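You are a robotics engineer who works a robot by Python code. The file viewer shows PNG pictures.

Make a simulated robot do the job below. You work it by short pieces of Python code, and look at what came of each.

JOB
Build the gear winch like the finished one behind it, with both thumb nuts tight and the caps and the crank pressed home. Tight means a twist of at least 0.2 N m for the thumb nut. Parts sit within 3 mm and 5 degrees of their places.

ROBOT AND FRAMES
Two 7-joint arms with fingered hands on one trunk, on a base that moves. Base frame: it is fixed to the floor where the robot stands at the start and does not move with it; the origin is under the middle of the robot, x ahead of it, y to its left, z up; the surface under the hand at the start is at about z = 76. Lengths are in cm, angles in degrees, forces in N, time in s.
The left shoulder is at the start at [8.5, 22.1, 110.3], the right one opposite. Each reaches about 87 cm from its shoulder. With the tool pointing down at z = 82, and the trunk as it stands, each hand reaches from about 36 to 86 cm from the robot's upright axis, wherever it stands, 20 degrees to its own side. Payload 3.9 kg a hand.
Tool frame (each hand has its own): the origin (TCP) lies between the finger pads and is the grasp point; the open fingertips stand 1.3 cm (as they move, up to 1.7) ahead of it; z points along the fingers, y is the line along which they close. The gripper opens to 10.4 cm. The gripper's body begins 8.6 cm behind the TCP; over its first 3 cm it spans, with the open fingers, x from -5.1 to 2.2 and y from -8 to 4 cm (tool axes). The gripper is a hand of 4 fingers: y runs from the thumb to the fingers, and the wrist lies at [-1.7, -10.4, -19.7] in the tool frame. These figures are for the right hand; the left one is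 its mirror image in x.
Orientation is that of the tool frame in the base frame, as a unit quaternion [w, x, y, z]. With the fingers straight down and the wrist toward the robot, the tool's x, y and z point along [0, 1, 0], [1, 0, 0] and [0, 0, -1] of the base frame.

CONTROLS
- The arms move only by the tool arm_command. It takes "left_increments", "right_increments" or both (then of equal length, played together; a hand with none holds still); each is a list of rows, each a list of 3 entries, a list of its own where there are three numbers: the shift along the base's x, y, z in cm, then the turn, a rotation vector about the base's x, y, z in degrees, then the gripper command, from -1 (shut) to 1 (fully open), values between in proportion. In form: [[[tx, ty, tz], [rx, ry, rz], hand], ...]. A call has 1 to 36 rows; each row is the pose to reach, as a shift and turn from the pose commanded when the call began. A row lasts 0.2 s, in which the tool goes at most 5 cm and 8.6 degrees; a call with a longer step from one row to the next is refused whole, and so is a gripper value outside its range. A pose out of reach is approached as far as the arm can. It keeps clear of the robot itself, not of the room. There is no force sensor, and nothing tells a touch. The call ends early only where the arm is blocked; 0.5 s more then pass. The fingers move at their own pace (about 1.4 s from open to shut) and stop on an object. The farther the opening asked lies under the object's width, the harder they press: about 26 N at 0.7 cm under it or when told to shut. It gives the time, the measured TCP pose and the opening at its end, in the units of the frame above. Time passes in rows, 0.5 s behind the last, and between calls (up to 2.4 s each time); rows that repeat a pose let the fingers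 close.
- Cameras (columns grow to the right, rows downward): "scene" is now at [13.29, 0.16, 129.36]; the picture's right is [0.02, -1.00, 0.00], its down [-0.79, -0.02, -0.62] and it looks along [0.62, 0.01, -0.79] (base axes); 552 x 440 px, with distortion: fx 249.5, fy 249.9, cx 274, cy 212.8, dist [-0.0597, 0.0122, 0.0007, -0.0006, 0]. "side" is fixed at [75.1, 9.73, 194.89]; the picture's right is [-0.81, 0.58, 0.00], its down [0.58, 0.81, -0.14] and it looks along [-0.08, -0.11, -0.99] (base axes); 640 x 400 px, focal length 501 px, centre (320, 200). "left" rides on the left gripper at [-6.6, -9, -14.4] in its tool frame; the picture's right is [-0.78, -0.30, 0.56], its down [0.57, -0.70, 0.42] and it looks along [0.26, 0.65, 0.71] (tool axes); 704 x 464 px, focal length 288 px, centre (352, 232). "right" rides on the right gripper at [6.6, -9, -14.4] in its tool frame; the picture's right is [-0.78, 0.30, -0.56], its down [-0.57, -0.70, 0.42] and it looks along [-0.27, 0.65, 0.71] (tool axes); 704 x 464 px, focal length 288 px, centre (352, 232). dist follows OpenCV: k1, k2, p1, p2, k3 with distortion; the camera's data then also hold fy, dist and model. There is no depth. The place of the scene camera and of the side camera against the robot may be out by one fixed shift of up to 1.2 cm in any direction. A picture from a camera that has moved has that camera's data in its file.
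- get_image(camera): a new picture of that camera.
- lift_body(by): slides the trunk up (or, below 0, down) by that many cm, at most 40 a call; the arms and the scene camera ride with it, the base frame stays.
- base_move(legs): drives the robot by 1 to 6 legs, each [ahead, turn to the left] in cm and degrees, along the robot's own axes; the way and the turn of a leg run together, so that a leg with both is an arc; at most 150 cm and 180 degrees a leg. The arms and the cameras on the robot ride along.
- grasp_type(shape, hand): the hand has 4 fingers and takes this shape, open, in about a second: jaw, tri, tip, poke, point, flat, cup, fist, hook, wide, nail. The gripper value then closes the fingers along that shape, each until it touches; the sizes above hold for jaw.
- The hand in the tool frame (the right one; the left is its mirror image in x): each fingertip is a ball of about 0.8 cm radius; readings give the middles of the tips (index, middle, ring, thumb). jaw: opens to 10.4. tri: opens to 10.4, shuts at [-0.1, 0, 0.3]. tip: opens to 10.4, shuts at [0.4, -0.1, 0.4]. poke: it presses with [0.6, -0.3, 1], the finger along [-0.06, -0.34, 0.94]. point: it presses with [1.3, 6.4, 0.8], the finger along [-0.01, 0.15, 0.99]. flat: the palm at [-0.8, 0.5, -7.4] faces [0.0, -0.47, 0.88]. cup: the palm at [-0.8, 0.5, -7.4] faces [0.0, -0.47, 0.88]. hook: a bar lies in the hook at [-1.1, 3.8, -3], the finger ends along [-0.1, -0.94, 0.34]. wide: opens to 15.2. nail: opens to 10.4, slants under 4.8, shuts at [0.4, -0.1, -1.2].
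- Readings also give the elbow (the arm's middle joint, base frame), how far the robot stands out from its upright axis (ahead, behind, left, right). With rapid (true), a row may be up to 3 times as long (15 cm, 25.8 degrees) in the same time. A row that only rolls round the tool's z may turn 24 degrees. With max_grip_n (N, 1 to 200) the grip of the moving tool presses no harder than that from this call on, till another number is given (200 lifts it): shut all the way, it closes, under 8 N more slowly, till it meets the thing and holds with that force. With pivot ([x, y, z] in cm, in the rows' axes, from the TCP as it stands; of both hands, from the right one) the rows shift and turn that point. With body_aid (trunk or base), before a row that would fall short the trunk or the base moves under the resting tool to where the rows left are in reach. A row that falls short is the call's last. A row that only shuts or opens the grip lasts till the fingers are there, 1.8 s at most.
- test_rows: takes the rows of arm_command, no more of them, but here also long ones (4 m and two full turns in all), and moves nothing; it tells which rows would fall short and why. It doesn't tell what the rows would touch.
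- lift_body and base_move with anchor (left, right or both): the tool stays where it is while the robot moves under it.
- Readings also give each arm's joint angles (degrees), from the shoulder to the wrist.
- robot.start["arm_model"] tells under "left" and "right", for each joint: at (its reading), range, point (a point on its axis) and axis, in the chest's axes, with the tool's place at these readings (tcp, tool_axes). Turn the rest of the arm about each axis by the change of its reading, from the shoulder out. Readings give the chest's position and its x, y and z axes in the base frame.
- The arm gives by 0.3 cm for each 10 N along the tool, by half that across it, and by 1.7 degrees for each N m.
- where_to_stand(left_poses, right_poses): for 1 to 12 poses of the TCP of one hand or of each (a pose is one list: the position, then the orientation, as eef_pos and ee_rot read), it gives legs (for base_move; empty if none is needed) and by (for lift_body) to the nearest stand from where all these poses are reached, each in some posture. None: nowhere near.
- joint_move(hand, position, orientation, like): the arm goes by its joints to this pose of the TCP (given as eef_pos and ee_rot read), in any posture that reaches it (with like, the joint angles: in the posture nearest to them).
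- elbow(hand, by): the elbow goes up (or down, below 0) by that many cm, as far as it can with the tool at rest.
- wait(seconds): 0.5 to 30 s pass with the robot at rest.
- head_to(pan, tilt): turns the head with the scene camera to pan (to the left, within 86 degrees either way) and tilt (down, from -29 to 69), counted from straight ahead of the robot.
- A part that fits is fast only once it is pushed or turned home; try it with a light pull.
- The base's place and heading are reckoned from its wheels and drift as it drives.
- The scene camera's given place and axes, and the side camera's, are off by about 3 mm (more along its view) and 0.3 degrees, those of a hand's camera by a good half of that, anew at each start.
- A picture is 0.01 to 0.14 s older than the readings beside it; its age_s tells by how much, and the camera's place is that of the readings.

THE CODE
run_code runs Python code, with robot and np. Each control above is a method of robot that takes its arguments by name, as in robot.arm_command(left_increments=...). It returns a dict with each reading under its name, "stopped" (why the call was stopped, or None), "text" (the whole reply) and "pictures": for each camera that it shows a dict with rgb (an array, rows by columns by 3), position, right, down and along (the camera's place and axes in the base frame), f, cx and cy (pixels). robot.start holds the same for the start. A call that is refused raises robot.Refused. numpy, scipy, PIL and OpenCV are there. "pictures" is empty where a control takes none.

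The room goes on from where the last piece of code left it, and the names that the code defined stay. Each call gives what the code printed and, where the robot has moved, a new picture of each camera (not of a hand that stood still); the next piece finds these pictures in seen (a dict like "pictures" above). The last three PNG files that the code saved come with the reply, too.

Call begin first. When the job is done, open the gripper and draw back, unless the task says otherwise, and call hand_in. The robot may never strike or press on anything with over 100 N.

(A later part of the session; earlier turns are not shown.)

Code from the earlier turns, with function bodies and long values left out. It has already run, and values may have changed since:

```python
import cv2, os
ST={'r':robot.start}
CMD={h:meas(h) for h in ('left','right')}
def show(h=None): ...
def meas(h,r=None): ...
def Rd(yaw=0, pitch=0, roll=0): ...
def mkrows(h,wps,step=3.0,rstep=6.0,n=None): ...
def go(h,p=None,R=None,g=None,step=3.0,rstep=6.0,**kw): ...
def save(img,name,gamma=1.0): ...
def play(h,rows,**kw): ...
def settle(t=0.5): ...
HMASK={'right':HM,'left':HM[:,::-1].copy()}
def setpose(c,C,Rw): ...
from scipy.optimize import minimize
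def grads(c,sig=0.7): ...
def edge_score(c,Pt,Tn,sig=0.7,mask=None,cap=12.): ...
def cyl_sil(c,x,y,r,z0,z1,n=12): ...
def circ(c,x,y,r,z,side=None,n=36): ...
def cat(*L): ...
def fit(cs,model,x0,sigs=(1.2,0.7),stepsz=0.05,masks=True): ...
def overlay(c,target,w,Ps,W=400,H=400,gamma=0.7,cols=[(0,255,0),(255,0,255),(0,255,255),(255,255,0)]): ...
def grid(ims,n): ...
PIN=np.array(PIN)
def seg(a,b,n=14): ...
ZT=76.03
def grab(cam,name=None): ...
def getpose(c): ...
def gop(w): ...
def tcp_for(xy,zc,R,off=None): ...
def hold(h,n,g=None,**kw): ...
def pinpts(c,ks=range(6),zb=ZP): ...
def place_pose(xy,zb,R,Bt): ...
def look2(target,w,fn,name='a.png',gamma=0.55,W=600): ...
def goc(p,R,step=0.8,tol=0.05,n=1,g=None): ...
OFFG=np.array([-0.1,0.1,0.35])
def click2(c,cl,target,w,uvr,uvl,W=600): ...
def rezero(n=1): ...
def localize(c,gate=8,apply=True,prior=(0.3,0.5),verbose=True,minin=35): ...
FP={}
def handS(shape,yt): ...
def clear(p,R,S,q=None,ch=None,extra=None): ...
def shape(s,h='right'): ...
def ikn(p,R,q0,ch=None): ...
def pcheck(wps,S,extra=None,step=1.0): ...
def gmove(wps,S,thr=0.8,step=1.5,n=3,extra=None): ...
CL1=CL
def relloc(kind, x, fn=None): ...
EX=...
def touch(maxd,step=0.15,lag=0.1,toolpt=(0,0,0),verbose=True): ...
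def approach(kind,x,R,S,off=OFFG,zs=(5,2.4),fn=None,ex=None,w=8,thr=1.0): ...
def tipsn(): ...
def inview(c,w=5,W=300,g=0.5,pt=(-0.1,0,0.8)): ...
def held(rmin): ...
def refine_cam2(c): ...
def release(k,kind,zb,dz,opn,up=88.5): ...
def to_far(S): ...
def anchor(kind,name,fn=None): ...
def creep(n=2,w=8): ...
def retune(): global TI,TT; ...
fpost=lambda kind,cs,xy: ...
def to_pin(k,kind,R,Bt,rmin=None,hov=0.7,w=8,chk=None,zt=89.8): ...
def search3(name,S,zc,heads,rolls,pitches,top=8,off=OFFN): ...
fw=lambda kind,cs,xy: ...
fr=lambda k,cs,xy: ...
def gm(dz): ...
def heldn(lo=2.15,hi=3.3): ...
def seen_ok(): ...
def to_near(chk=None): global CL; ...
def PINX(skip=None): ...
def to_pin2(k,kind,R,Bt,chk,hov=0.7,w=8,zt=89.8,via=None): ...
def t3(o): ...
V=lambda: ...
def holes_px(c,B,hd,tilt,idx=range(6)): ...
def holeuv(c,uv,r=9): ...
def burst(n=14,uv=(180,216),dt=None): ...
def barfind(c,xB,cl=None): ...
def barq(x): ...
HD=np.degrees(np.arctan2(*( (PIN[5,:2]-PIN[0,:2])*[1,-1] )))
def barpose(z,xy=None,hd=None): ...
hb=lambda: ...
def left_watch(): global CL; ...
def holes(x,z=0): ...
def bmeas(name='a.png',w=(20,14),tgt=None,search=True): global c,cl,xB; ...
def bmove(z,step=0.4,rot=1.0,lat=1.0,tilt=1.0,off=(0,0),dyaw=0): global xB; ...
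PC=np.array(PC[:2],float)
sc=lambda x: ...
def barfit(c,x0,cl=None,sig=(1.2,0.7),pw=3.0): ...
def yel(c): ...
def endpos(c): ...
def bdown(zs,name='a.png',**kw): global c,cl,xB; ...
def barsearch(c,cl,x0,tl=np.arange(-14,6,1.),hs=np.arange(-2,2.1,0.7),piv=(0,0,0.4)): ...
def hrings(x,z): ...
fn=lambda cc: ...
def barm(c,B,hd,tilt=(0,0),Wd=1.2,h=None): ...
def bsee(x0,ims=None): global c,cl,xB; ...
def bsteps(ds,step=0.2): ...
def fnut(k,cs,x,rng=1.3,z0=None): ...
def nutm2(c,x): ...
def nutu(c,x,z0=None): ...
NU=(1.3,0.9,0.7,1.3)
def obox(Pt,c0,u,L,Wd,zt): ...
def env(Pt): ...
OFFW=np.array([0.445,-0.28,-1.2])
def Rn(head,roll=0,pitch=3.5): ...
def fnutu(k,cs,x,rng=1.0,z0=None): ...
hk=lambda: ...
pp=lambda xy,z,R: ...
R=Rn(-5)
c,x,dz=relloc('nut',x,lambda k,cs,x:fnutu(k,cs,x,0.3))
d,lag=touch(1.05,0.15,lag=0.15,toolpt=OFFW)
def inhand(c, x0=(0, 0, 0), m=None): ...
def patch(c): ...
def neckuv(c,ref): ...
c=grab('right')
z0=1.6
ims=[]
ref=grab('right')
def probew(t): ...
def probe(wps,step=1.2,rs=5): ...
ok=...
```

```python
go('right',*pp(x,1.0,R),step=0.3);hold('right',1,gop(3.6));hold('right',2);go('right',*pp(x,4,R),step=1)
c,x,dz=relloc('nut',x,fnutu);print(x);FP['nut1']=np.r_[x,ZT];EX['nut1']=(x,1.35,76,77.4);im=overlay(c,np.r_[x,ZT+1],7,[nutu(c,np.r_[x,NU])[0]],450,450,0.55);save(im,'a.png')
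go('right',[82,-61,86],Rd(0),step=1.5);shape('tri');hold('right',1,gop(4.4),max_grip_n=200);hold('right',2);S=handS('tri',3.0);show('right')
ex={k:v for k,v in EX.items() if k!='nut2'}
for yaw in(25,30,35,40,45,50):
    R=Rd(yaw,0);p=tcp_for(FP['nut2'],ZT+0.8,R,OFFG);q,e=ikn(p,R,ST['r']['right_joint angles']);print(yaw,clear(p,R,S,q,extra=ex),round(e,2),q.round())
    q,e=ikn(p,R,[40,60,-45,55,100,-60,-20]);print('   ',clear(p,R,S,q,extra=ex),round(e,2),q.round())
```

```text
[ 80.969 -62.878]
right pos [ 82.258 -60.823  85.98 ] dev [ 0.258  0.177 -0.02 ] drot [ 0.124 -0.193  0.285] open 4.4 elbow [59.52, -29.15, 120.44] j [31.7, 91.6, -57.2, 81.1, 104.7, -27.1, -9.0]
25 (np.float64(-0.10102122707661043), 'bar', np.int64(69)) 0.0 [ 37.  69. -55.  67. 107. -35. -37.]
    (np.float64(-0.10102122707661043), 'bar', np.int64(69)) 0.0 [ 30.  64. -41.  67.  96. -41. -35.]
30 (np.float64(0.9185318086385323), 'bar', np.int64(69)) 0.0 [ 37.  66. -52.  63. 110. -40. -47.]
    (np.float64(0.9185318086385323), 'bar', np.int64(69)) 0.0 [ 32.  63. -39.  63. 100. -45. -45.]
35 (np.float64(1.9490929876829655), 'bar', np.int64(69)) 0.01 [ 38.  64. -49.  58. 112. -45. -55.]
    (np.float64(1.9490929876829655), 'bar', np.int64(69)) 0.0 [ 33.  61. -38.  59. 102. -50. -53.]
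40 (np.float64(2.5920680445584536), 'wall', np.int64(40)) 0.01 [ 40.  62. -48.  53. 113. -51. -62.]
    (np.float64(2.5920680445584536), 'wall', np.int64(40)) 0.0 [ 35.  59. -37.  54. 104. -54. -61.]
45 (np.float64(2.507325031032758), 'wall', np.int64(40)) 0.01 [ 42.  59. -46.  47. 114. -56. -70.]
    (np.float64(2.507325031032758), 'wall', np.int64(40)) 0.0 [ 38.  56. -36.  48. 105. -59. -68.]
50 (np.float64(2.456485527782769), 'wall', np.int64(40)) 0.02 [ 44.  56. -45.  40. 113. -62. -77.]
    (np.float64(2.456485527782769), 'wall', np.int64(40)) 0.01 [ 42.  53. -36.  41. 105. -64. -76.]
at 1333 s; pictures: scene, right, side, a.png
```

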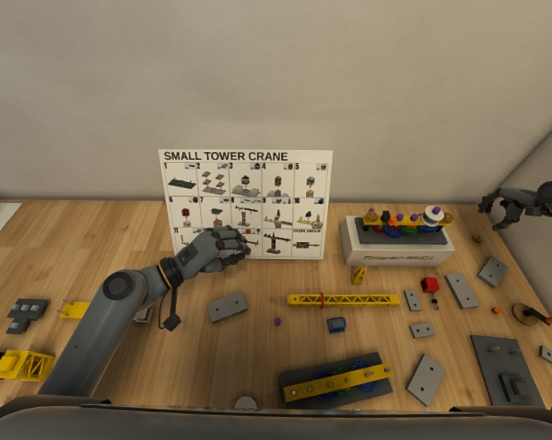

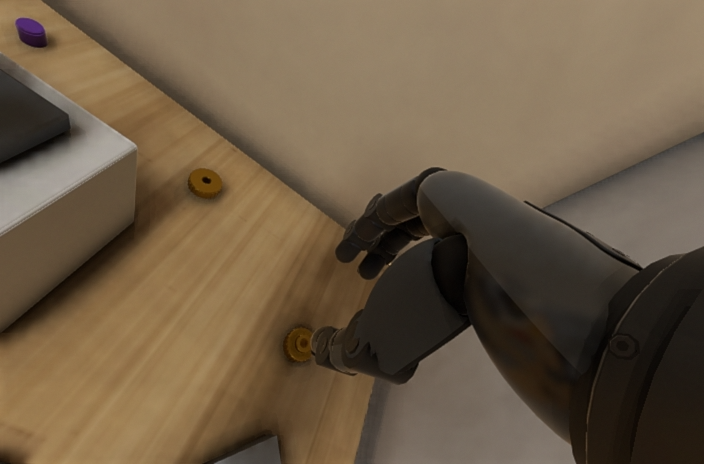

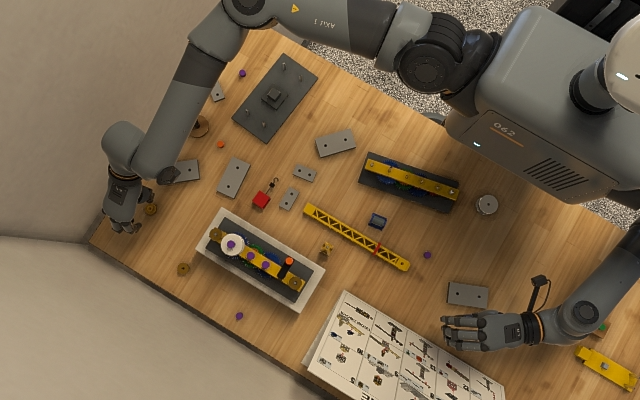

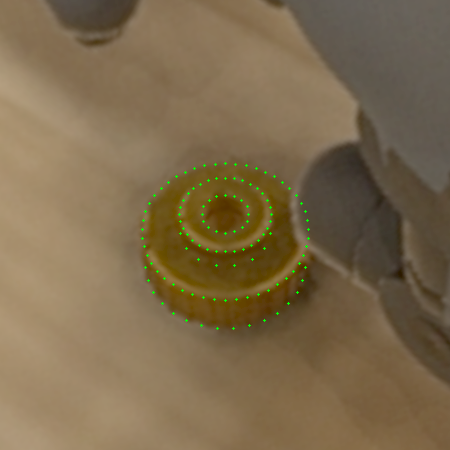

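```python
anchor('nut','nut2',fn=lambda k,cs,x:fnut(k,cs,x,1.0));R=Rd(40,0);x=FP['nut2'][:2].copy()
wps=[([85,-55,87],Rd(20)),(tcp_for(x+[-0.5,-1.5],ZT+8,R,OFFG),R),(tcp_for(x,ZT+5,R,OFFG),R)]
if pcheck(wps,S,ex)>1.5:
    gmove(wps,S,thr=1.5,extra=ex)
    x,dz,ims=approach('nut',x,R,S,OFFG,zs=(5,2.6),fn=lambda k,cs,x:fnut(k,cs,x,0.8),ex=ex,thr=1.5);save(grid(ims,2),'a.png');show('right')
```

```text
frame shift [0.098 0.01 ]
pcheck (2.59, 'wall', 40, 71, array([ 88.7, -48.6,  81.4])) ikerr 0.00 [ 40.  68. -49.  61. 114. -51. -57.]
min clear 2.59 now (np.float64(2.227566493785241), 'wall', np.int64(40))
min clear 2.59 now (np.float64(2.2002943897658667), 'wall', np.int64(40))
[ 88.884 -48.559] -0.03999999999997783 [-0.026 -0.412 -0.028]
min clear 2.59 now (np.float64(2.400667056014734), 'wall', np.int64(40))
[ 88.979 -48.646] -0.029999999999972715 [-0.026 -0.412 -0.028]
right pos [ 88.999 -48.468  78.95 ] dev [ 0.256  0.079 -0.03 ] drot [-0.026 -0.412 -0.028] open 4.4 elbow [65.35, -20.7, 111.62] j [39.8, 63.6, -47.6, 56.5, 112.8, -50.5, -60.1]
at 1339 s; pictures: scene, right, side, a.png
```

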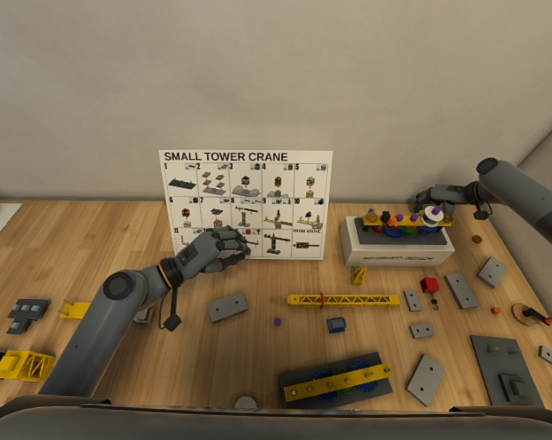

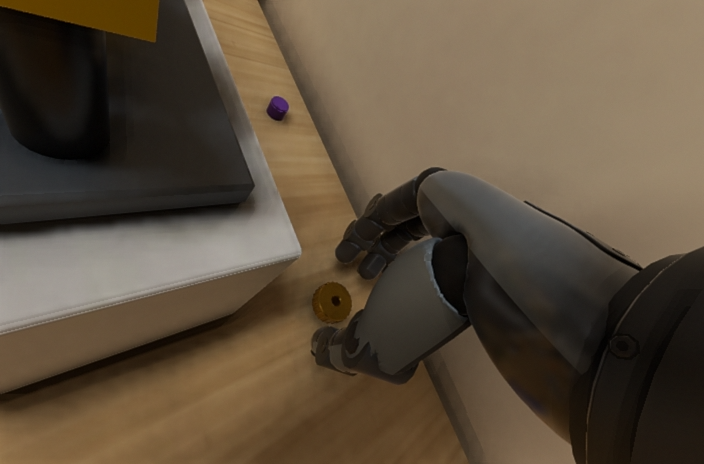

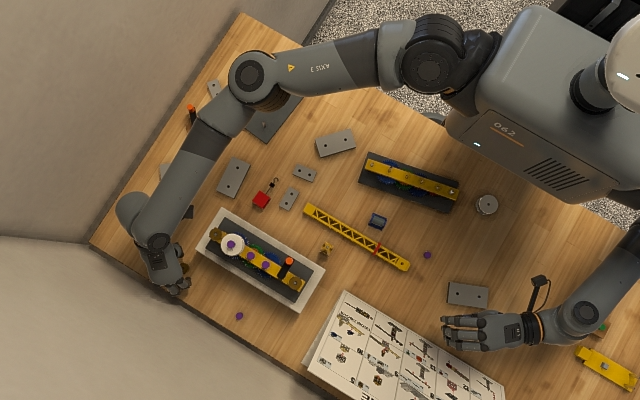

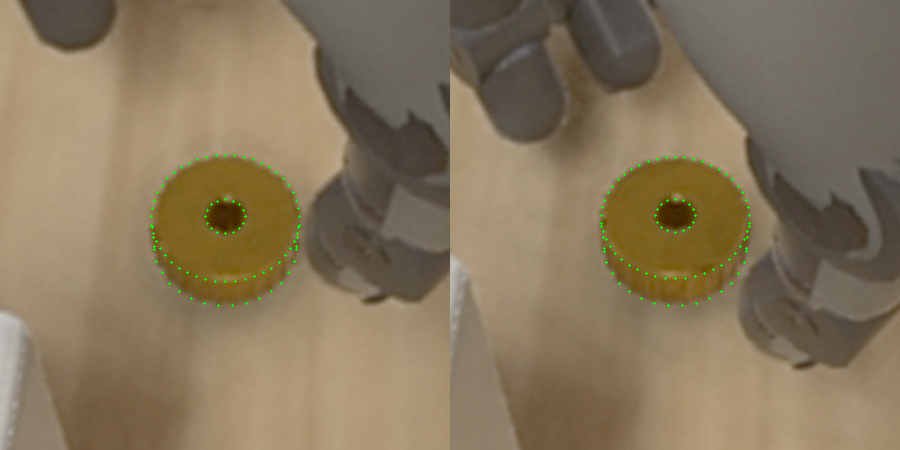

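```python
OFFT=np.array([-0.15,0.0,0.35])
gmove([(tcp_for(x,ZT+1.5,R,OFFT),R)],S,thr=1.2,step=0.6,extra=ex)
c,x,dz=relloc('nut',x,lambda k,cs,x:fnut(k,cs,x,0.4));print(x,dz)
go('right',tcp_for(x,ZT+1.5,R,OFFT),R)
d,lag=touch(1.1,0.15,lag=0.12);print(d,lag,CMD['right'][0],meas('right')[0])
save(inview(grab('right'),8,500),'a.png')
```

```text
min clear 2.46 now (np.float64(2.001437401297531), 'wall', np.int64(40))
[ 88.893 -48.584] 0.05000000000002558
cmd 0.15 lag 0.075 [ 0.008 -0.007] [0.001 0.533 0.035] 49 [0. 0. 0.]
cmd 0.30 lag -0.010 [ 0.162 -0.1  ] [ 0.365  0.724 -0.118] 12 [0. 0. 0.]
cmd 0.45 lag 0.149 [0.018 0.035] [0.069 1.624 0.036] 23 [0. 0. 0.]
0.44999999999999996 0.14888402764805608 [ 88.797 -48.469  77.43 ] [ 89.203 -48.407  77.41 ]
at 1342 s; pictures: scene, right, side, a.png
```

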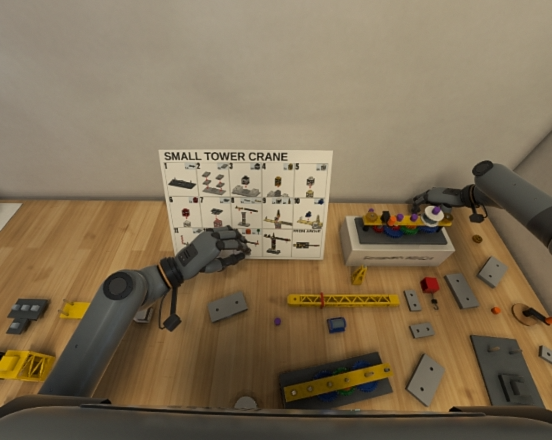

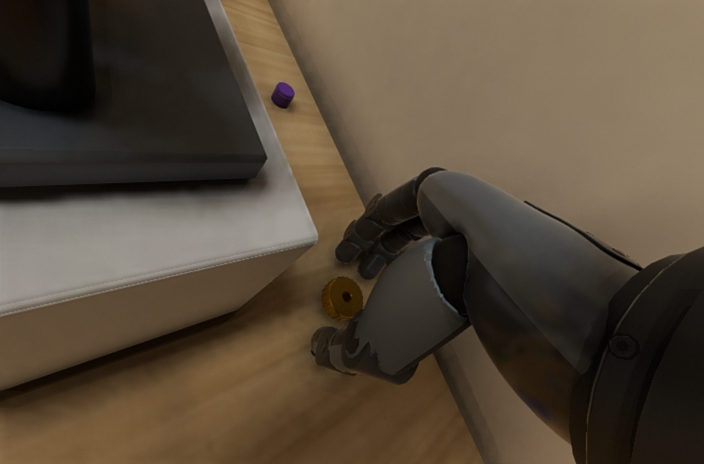

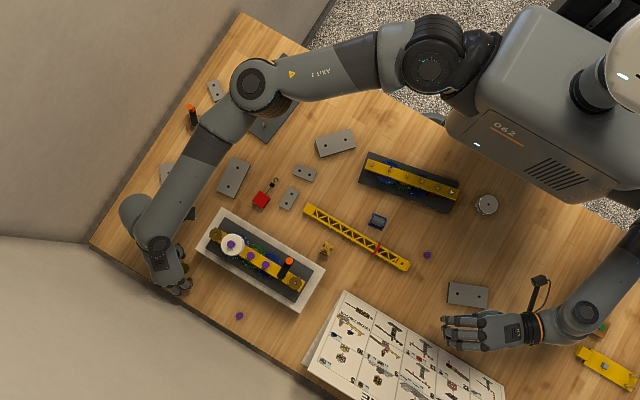

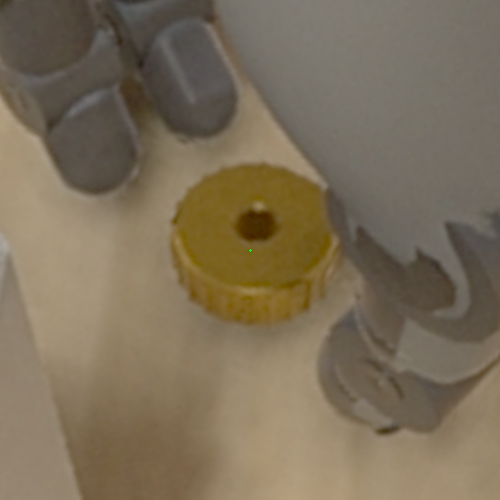

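```python
def track(c,ref,uv,h=14,s=14):
    u,v=uv;a=cv2.resize(c['rgb'][v-h-s:v+h+s,u-h-s:u+h+s].astype(np.float32).mean(2),None,fx=6,fy=6,interpolation=cv2.INTER_CUBIC);b=cv2.resize(ref['rgb'][v-h:v+h,u-h:u+h].astype(np.float32).mean(2),None,fx=6,fy=6,interpolation=cv2.INTER_CUBIC)
    r=cv2.matchTemplate(a,b,cv2.TM_CCOEFF_NORMED);i=np.unravel_index(r.argmax(),r.shape);return np.array([i[1]/6-s,i[0]/6-s]).round(2)
ref=grab('right');p0=CMD['right'][0].copy()
for d in(0.12,0.24,0.36):
    go('right',p0-[0,0,d],R);c=grab('right');print(d,track(c,ref,(262,160)),track(c,ref,(312,241)),track(c,ref,(283,95)),meas('right')[0][2],np.array(ST['r']['right_fingertips'])[[0,1,3],2])
```

```text
0.12 [ 1. -4.] [ 1.33 -2.67] [ 0.5 -1.5] 77.32000000000001 [0.46 0.43 0.35]
0.24 [ 1.67 -5.67] [ 2.17 -4.  ] [ 0.67 -2.17] 77.27000000000001 [0.46 0.43 0.32]
0.36 [ 1.67 -5.67] [ 2.17 -4.  ] [ 0.83 -2.17] 77.28000000000002 [0.46 0.43 0.32]
at 1343 s; pictures: scene, side
```

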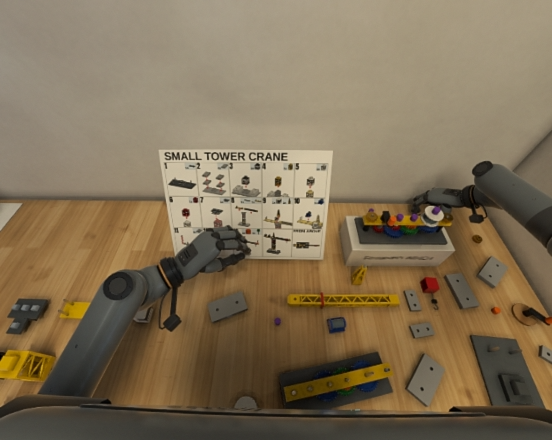

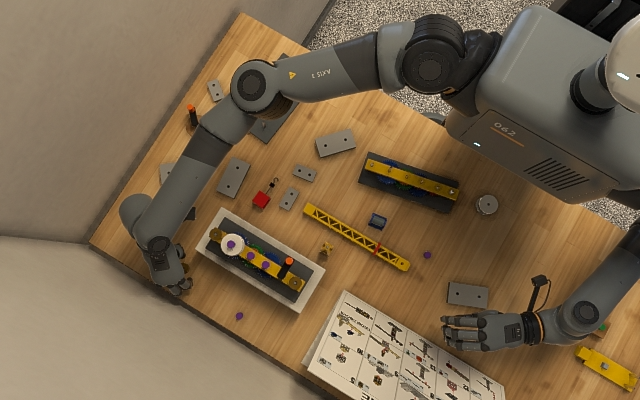

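```python
go('right',p0-[0,0,0.2],R);zpick=meas('right')[0][2]
hold('right',1,-1,max_grip_n=6);hold('right',4);tipsn();ims=[inview(grab('right'),6,300)]
go('right',CMD['right'][0]+[0,0,0.9],step=0.45);ref=grab('right');ims.append(inview(ref,6,300));hk=lambda:held(1.75);S=handS('tri',2.0)
def probe(wps,step=1.2,rs=2,S=None,uv=(345,297),pt=(-0.1,0,0.8)):
    play('right',mkrows('right',wps,step,rs));c=grab('right');tipsn();print('   ',track(c,ref,uv,9,6));ims.append(inview(c,6,300,pt=pt));hk()
pq=lambda xy,z,R:(tcp_for(xy,ZT+z,R,OFFT),R)
W1=[[pq([88.5,-52],1.8,R)],[pq([87,-56],1.8,Rd(25))],[pq([87,-57],1.8,Rd(5))]]
print(pcheck([w[0] for w in W1],S,ex))
for w in W1: probe(w)
save(grid(ims,len(ims)),'a.png')
```

```text
1.72 [[0.76, 1.56, 0.35], [-1.13, 1.58, 0.39], [0.0, -1.84, 0.26]] [-0.202 -0.01 ] r 1.841
pcheck (2.64, 'wall', 40, 71, array([ 88.7, -49.3,  78.1])) ikerr 0.00 [ 37.  75. -62.  67. 102. -26. -16.]
2.64
1.66 [[0.76, 1.56, 0.35], [-1.13, 1.58, 0.39], [0.0, -1.84, 0.26]] [-0.202 -0.01 ] r 1.841
    [0.17 0.  ]
r 1.84 1.7 [[0.76, 1.56, 0.35], [-1.13, 1.58, 0.39], [-0.05, -1.93, 0.33]] [-0.202 -0.056] r 1.880
    [0.17 0.17]
r 1.88 1.72 [[0.76, 1.56, 0.35], [-1.08, 1.59, 0.39], [-0.06, -1.96, 0.27]] [-0.187 -0.075] r 1.889
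    [0.67 0.67]
r 1.89
at 1353 s; pictures: scene, right, side, a.png
```

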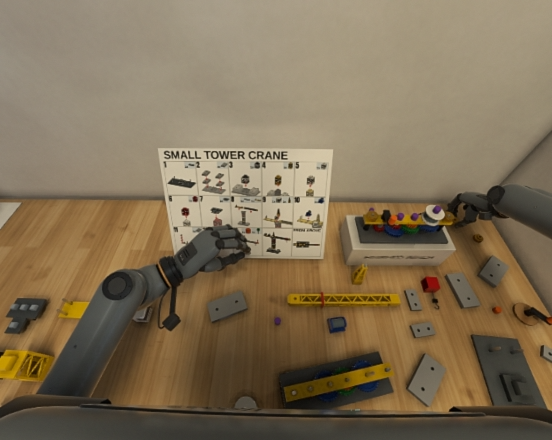

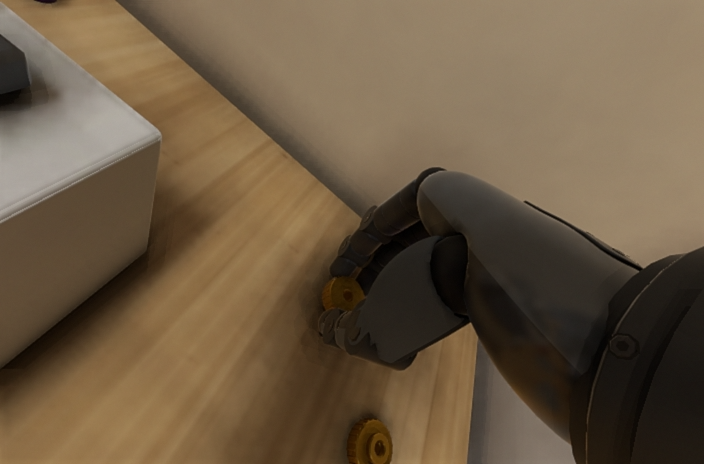

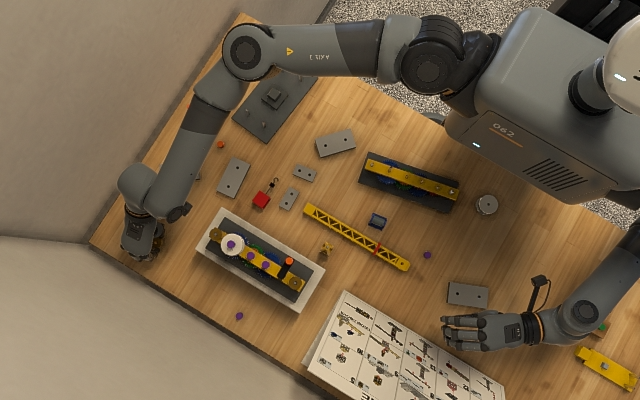

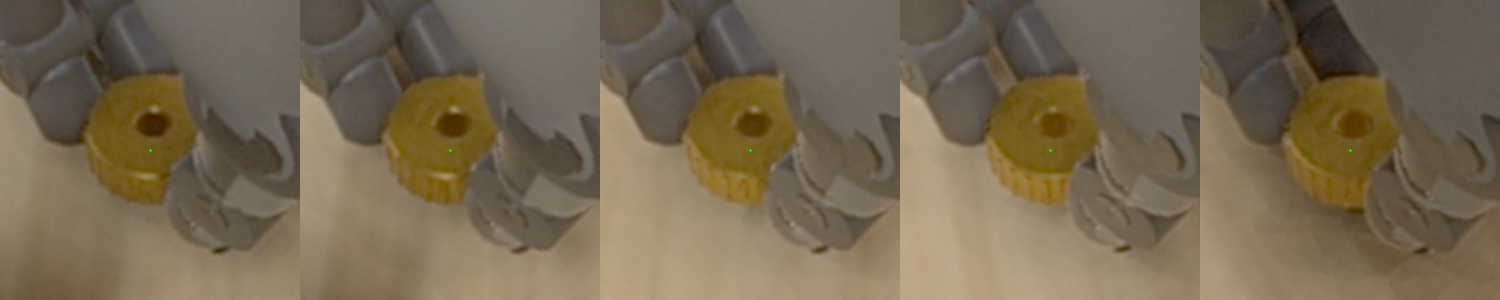

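```python
R=Rd(5);ims=ims[1:2]
gmove([([86,-57,83],R),([84,-57,91],R)],S,thr=1.5,step=1.0);hk();c=grab('right');print(track(c,ref,(345,297),9,6));ims.append(inview(c,6,300))
cl=to_near(hk);hk();c=grab('right');print(track(c,ref,(345,297),9,6));ims.append(inview(c,6,300));save(grid(ims,3),'a.png')
```

```text
min clear 4.74 now (np.float64(7.753972789555618), 'wall', np.int64(26))
r 1.89 [0.33 0.5 ]
drive None [0.49, 0.26, 24.1] [  0.134  -0.139 120.04 ] []
left pos [41.458  7.125 90.12 ] dev [ 0.219 -0.597  0.264] drot [ 0.061 -0.981 -0.672] open 0.56 elbow [-17.44, 29.89, 96.39] j [-27.1, 27.7, -8.2, 133.7, 96.4, -38.1, -61.8]
right pos [ 56.66  -56.791  91.06 ] dev [0.536 0.018 0.06 ] drot [-0.097 -0.027  0.32 ] open 1.72 elbow [34.46, -40.1, 123.09] j [39.9, 94.7, -60.1, 86.8, 104.0, -31.8, -7.5]
r 1.89 lift None [  0.319  -0.311 126.06 ]
loc left inl 33 / 49 tcp dev [-0.049 -0.585  0.245] rot [-0.019 -0.7   -0.804]
loc left inl 33 / 45 tcp dev [-0.049 -0.583  0.243] rot [-0.01  -0.005 -0.002]
refine [-0.102  0.14  -0.177  0.098]
[ 0.169 -0.203 -0.237]
r 1.89 [0.17 0.5 ]
at 1362 s; pictures: scene, right, left, side, a.png
```

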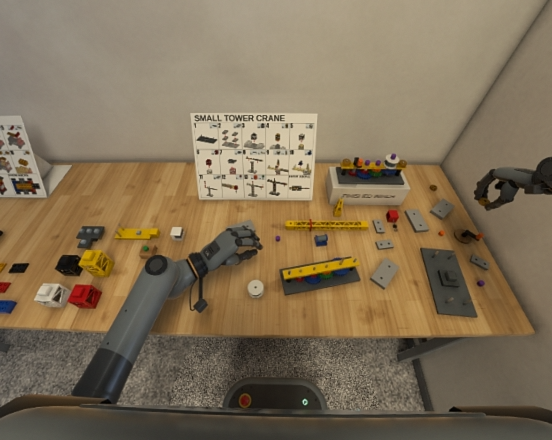

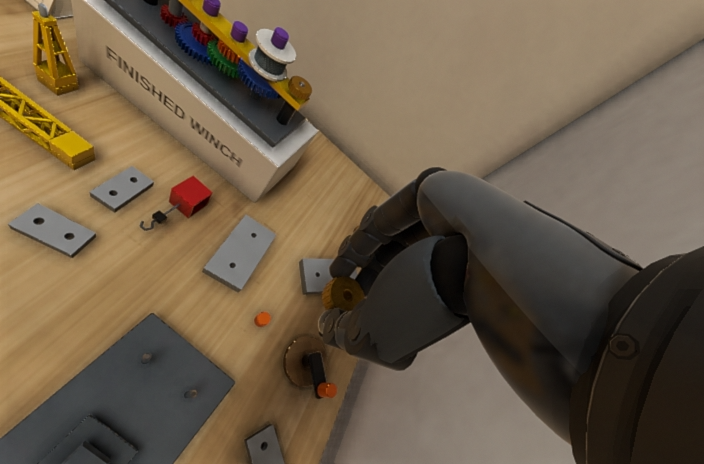

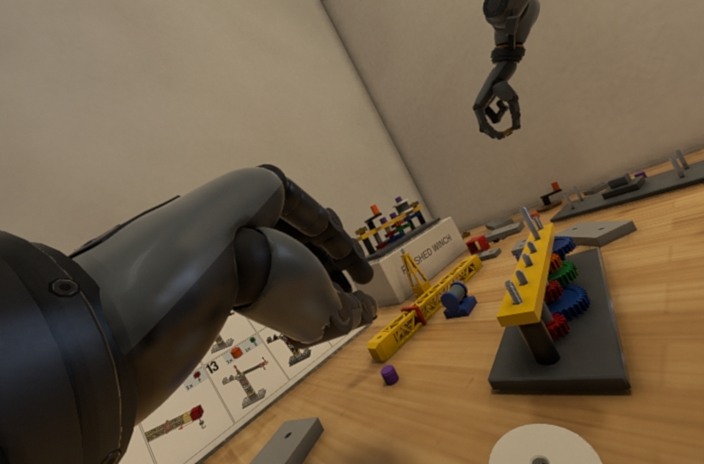

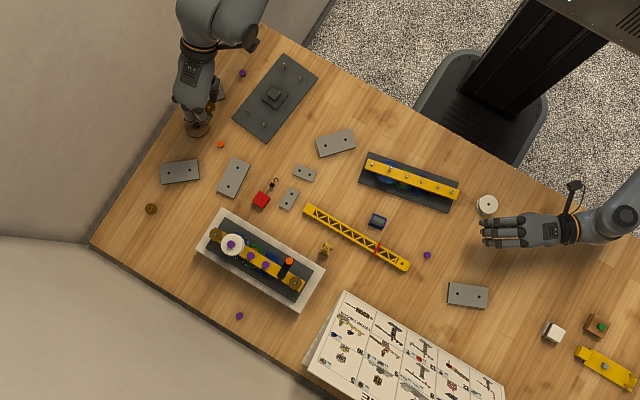

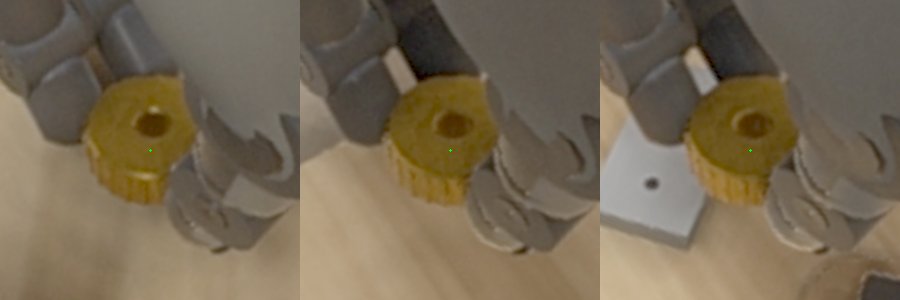

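```python
R=Rd(45);Bt=np.array([-0.19,-0.06,1.25]);k=0
go('right',[52,-32,93],Rd(25),step=1.5,rstep=2);hk();go('right',[46,-14,91],R,step=1.5,rstep=2);hk();retune();rezero();show('right')
p=place_pose(PIN[0],PIN[0,2]+0.7,R,Bt);go('right',np.r_[p[:2],89],R,step=1,rstep=2);go('right',p+[0,0,1.0],R,step=1);goc(p,R,step=0.6);hk()
def nutm(c,x,y,z0): return cat(circ(c,x,y,1.3,z0+1.3,None,48),circ(c,x,y,1.3,z0+0.4,'near',32),cyl_sil(c,x,y,1.3,z0+0.5,z0+1.2,3),circ(c,x,y,0.36,z0+1.3,None,16),circ(c,x,y,0.7,z0,'near',16))
tg=PIN[0]+[0,0,1.0]
c,cl=look2(tg,7,lambda cc:[nutm(cc,*PIN[0,:2],PIN[0,2]+0.7)[0],pinpts(cc,zb=81.65)],W=750)
```

```text
r 1.88 r 1.88 loc right inl 130 / 155 tcp dev [0.307 0.251 0.149] rot [-0.224  0.054 -0.083]
heading 24.801264398077024
loc right inl 132 / 162 tcp dev [-0.375  0.261 -0.041] rot [0.03  0.027 0.006]
right pos [ 46.691 -14.007  91.19 ] dev [ 0.375 -0.261  0.041] drot [-0.03  -0.027 -0.006] open 1.48 elbow [37.62, -36.33, 120.33] j [36.3, 75.0, -66.8, 130.7, 42.1, -39.7, 31.4]
loc right inl 93 / 110 tcp dev [-0.028 -0.239 -0.082] rot [-0.191  0.072 -0.124]
loc right inl 82 / 103 tcp dev [-0.04  -0.237 -0.157] rot [-0.095 -0.009 -0.125]
r 1.90 loc right inl 76 / 96 tcp dev [-0.029 -0.23  -0.153] rot [-0.128 -0.006 -0.139]
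at 1374 s; pictures: scene, right, side, a.png
```

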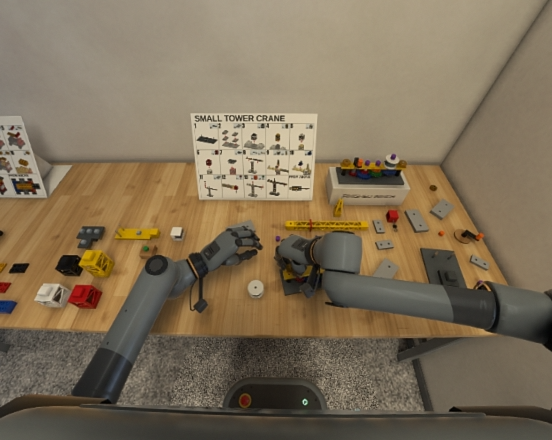

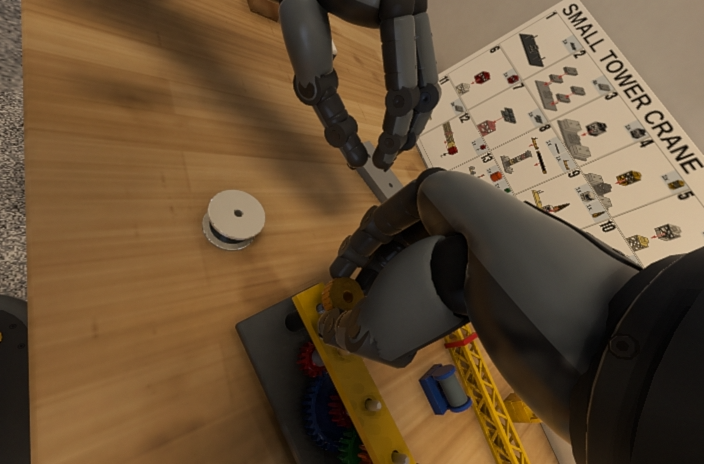

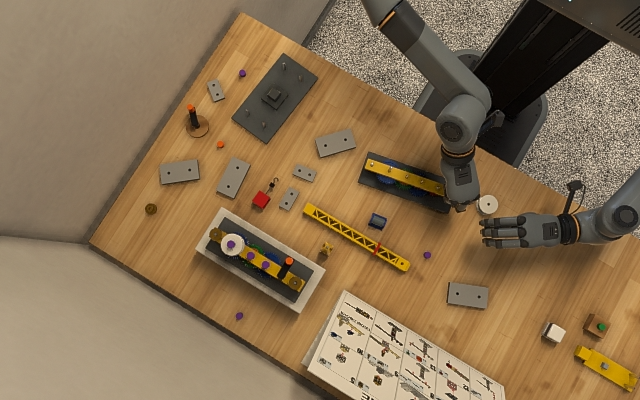

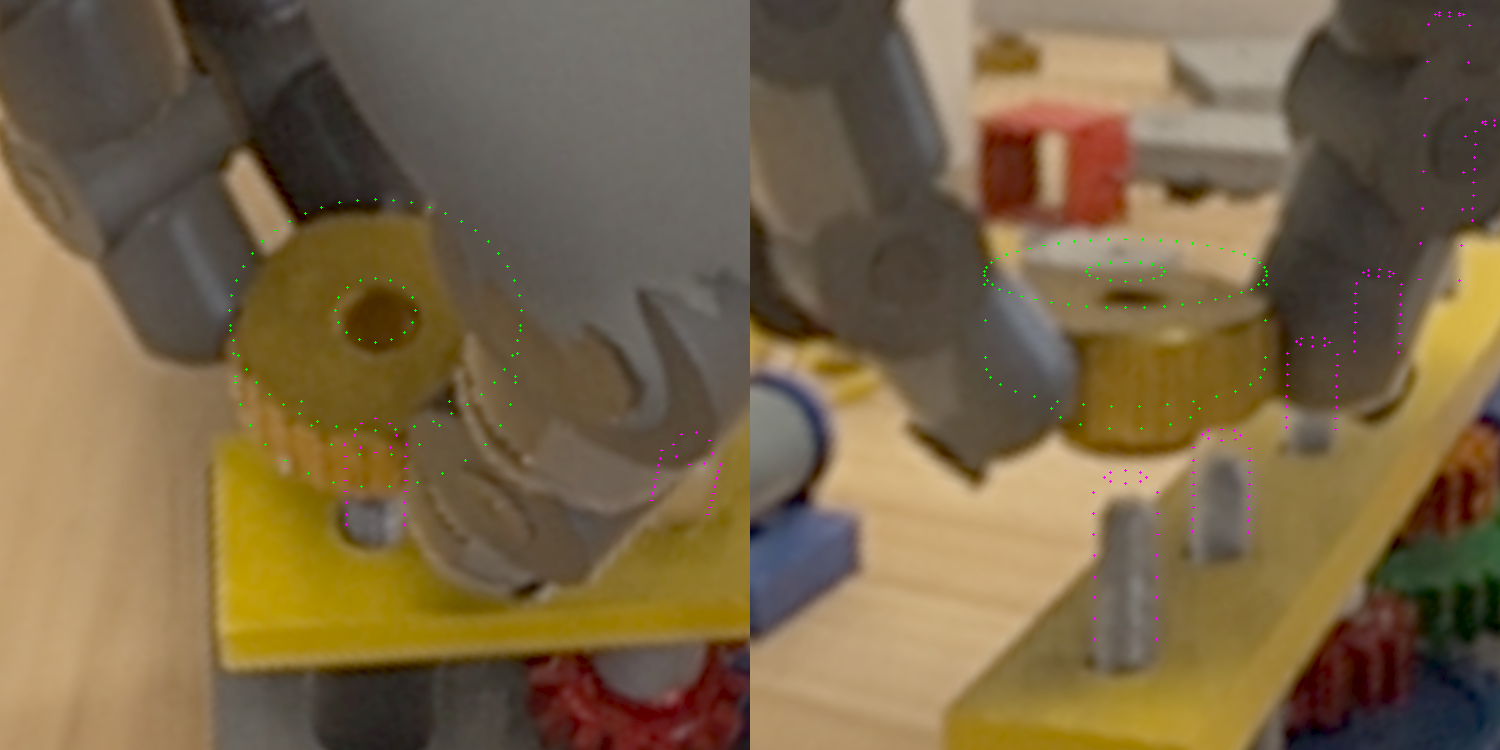

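```python
ZB=81.65;XB=np.r_[PC+[0.01,0.04],80.86,HD,0,0]
FREE=set(range(6))
def topm(c,skip=()):
    Q=barq(XB);f=lambda v:XB[:3]+Q.apply(v);Wd=1.2;h=0.79;L0,L1=11.07,-10.82
    cam=Q.inv().apply(np.array(c['position'])-XB[:3])
    Ls=[seg(f([s*Wd,L0,h]),f([s*Wd,L1,h]),60) for s in(1,-1)]+[seg(f([-Wd,s,h]),f([Wd,s,h]),14) for s in(L0,L1)]
    if cam[0]<-Wd: Ls.append(seg(f([-Wd,L0,0]),f([-Wd,L1,0]),40))
    if cam[1]>L0: Ls+=[seg(f([-Wd,L0,0]),f([Wd,L0,0]),14)]+[seg(f([s*Wd,L0,0]),f([s*Wd,L0,h]),5) for s in(1,-1)]
    for k in FREE:
        if k in skip: continue
        Ls+=[cyl_sil(c,*PIN[k,:2],0.295,ZB+0.1,PIN[k,2]-0.2,8),circ(c,*PIN[k,:2],0.2,PIN[k,2],'far',10)]
    return cat(*Ls)
def refine3(c,pr=(0.25,0.25,0.25),skip=(),verbose=True,mask=None):
    C0,Rw0=getpose(c);grads(c,2.0);grads(c,1.2);grads(c,0.7);t=dict(c)
    m=HMASK.get(c['hand']) if mask is None else mask
    def f(x,sg):
        setpose(t,C0+x,Rw0);return -edge_score(t,*topm(t,skip),sig=sg,mask=m)+((x/pr)**2).sum()
    x=np.zeros(3)
    for sg in(2.0,1.2,0.7): x=minimize(f,x,args=(sg,),method='Nelder-Mead',options=dict(initial_simplex=np.vstack([x,x+np.eye(3)*0.1]),xatol=2e-3,fatol=1e-3)).x
    setpose(c,C0+x,Rw0)
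    if verbose: print('refine3',c['hand'],x,'score %.0f -> %.0f'%(-f(np.zeros(3),0.7),-f(x,0.7)))
    return x
refine3(cl);CL=getpose(cl);refine3(c,pr=(0.1,0.1,0.1));print(CL[0]-CL1[0])
def vis(tg,w,fn,W=750,name='a.png',g=0.55): save(grid([overlay(cc,tg,w,fn(cc),W,W,g) for cc in(c,cl)],2),name)
vis(tg,7,lambda cc:[nutm(cc,*PIN[0,:2],PIN[0,2]+0.7)[0],topm(cc)[0]])
```

```text
refine3 left [ 0.005 -0.046  0.266] score 149 -> 245
refine3 right [ 0.033 -0.041 -0.008] score 104 -> 107
[ 0.174 -0.249  0.029]
at 1374 s; pictures: a.png
```

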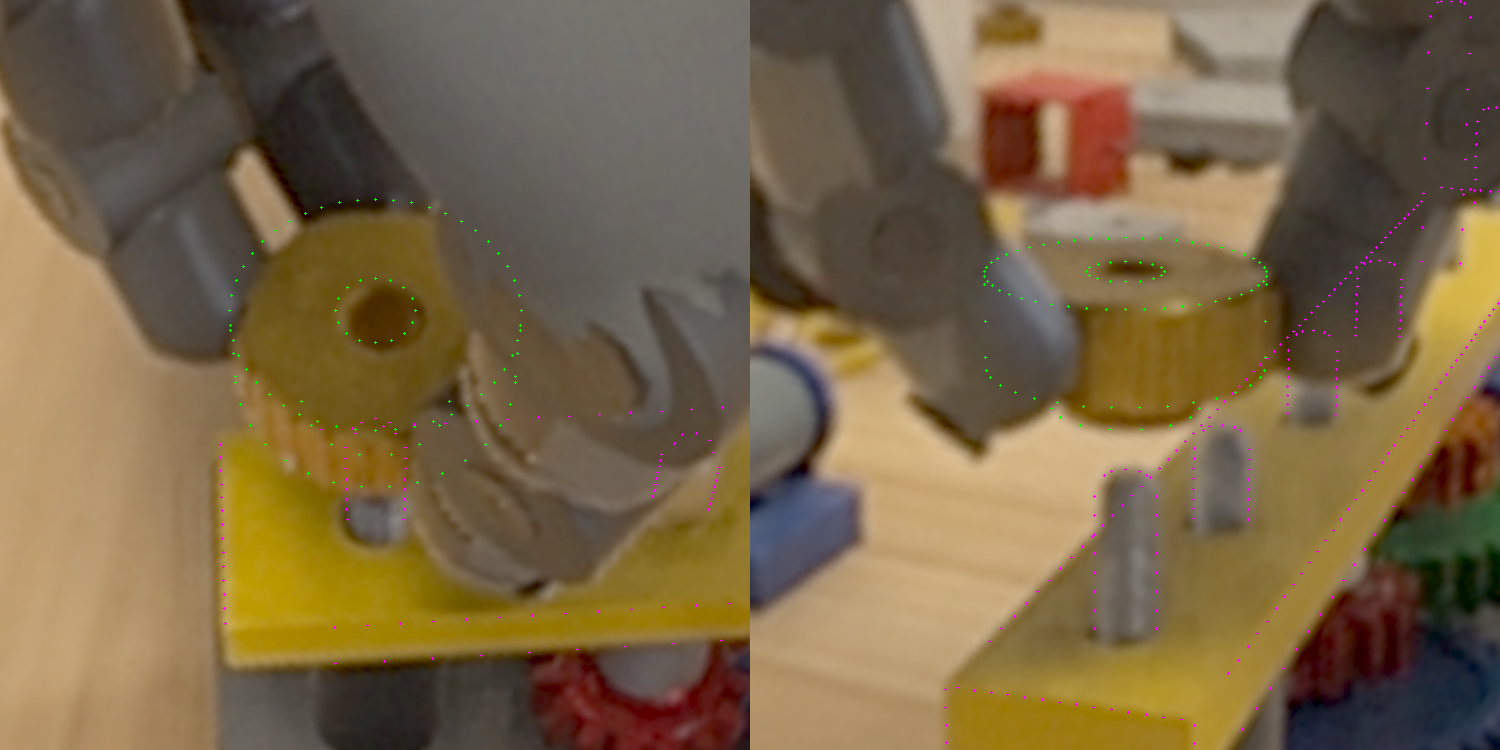

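```python
pt=click2(c,cl,tg,7,(381,317),(1133,268),W=750);d=PIN[0,:2]-pt[:2];print(d,pt[2]-1.3-PIN[0,2])
go('right',CMD['right'][0]+np.r_[d,0],R);h0=pt[2]-1.3-PIN[0,2]
def fitnutL(cl,xy,z):
    m=lambda c,y:nutm(c,xy[0]+y[1]*0.98,xy[1]+y[1]*0.19,y[0])
    b=max((edge_score(cl,*m(cl,[zz,0]),sig=0.9),zz) for zz in np.arange(z-0.5,z+0.8,0.04));return fit([cl],m,[b[1],0],sigs=(0.7,),masks=False)
def ndown(dzs,k,zb,W=380):
    global c,cl
    p0,R=CMD['right'];p0=p0.copy();ims=[]
    for dz in dzs:
        go('right',p0-[0,0,dz],R,step=0.2);c=grab('right');localize(c);cl=grab('left');setpose(cl,*CL);y=fitnutL(cl,PIN[k],zb-dz);print(dz,'expected %.2f'%(zb-dz),'seen',y,end=' ');tipsn()
        ims+=[overlay(cc,PIN[k]+[0,0,0.3],6,[nutm(cc,*PIN[k,:2],zb-dz)[0]],W,W,0.5) for cc in(c,cl)]
    save(grid(ims[::2]+ims[1::2],len(dzs)),'a.png')
ndown([h0-0.2,h0+0.05,h0+0.3,h0+0.55],0,PIN[0,2]+h0)
```

```text
pt [42.851 -4.157 85.315] res [array([-0.3, -1.8]), array([1.4, 1.1])]
[0.066 0.06 ] 0.7154991160935538
loc right inl 80 / 103 tcp dev [-0.095 -0.185 -0.166] rot [-0.144 -0.004 -0.133]
0.5154991160935538 expected 83.50 seen [83.434  0.012] 1.61 [[0.8, 1.5, 0.42], [-1.09, 1.52, 0.33], [-0.07, -2.04, 0.42]] [-0.162 -0.14 ] r 1.902
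loc right inl 86 / 103 tcp dev [-0.022 -0.229 -0.169] rot [-0.077  0.018 -0.107]
0.7654991160935538 expected 83.25 seen [83.183  0.04 ] 1.61 [[0.8, 1.5, 0.42], [-1.09, 1.52, 0.33], [-0.07, -2.04, 0.42]] [-0.162 -0.14 ] r 1.902
loc right inl 88 / 115 tcp dev [-0.064 -0.196 -0.193] rot [-0.077 -0.03  -0.155]
1.0154991160935538 expected 83.00 seen [82.94   0.028] 1.61 [[0.8, 1.5, 0.42], [-1.09, 1.52, 0.33], [-0.07, -2.04, 0.42]] [-0.162 -0.14 ] r 1.902
loc right inl 87 / 99 tcp dev [-0.046 -0.207 -0.068] rot [-0.149  0.056 -0.157]
1.2654991160935538 expected 82.75 seen [82.77   0.083] 1.62 [[0.8, 1.5, 0.42], [-1.09, 1.52, 0.33], [-0.1, -2.07, 0.18]] [-0.163 -0.156] r 1.915
at 1378 s; pictures: scene, right, side, a.png
```

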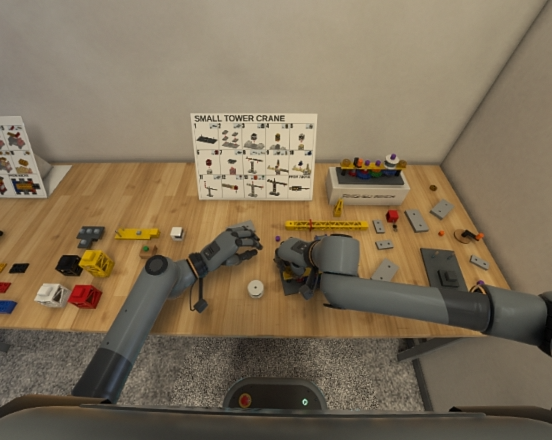

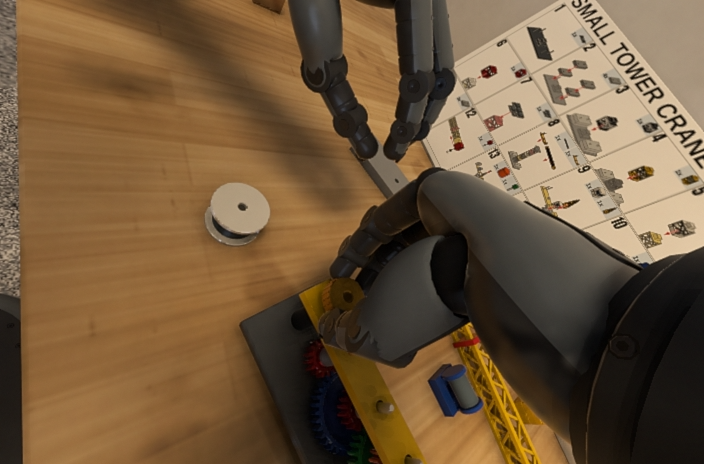

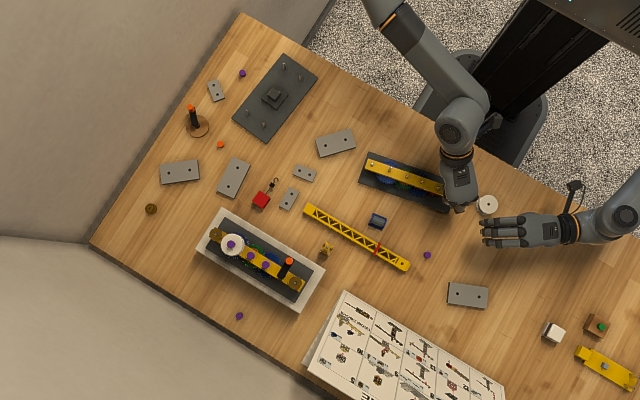

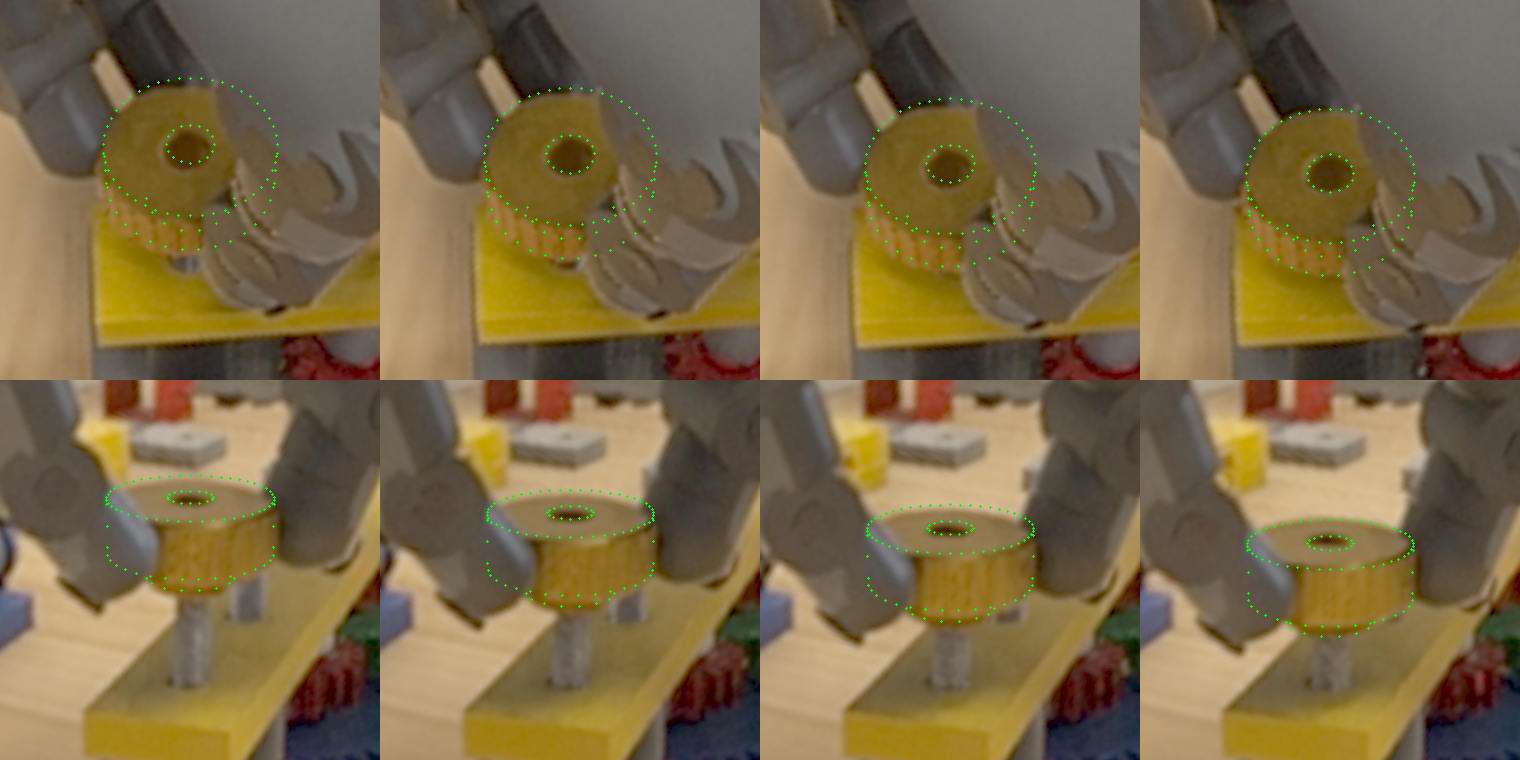

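```python
ndown([0.12,0.24],0,82.75,W=600)
```

```text
loc right inl 91 / 111 tcp dev [-0.048 -0.223 -0.065] rot [-0.143  0.082 -0.139]
0.12 expected 82.63 seen [82.608  0.077] 1.62 [[0.8, 1.5, 0.42], [-1.09, 1.52, 0.33], [-0.1, -2.07, 0.18]] [-0.163 -0.156] r 1.915
loc right inl 78 / 95 tcp dev [-0.033 -0.232 -0.1  ] rot [-0.105  0.058 -0.134]
0.24 expected 82.51 seen [82.492  0.045] 1.62 [[0.8, 1.5, 0.42], [-1.09, 1.52, 0.33], [-0.1, -2.07, 0.18]] [-0.163 -0.156] r 1.915
at 1378 s; pictures: scene, side, a.png
```

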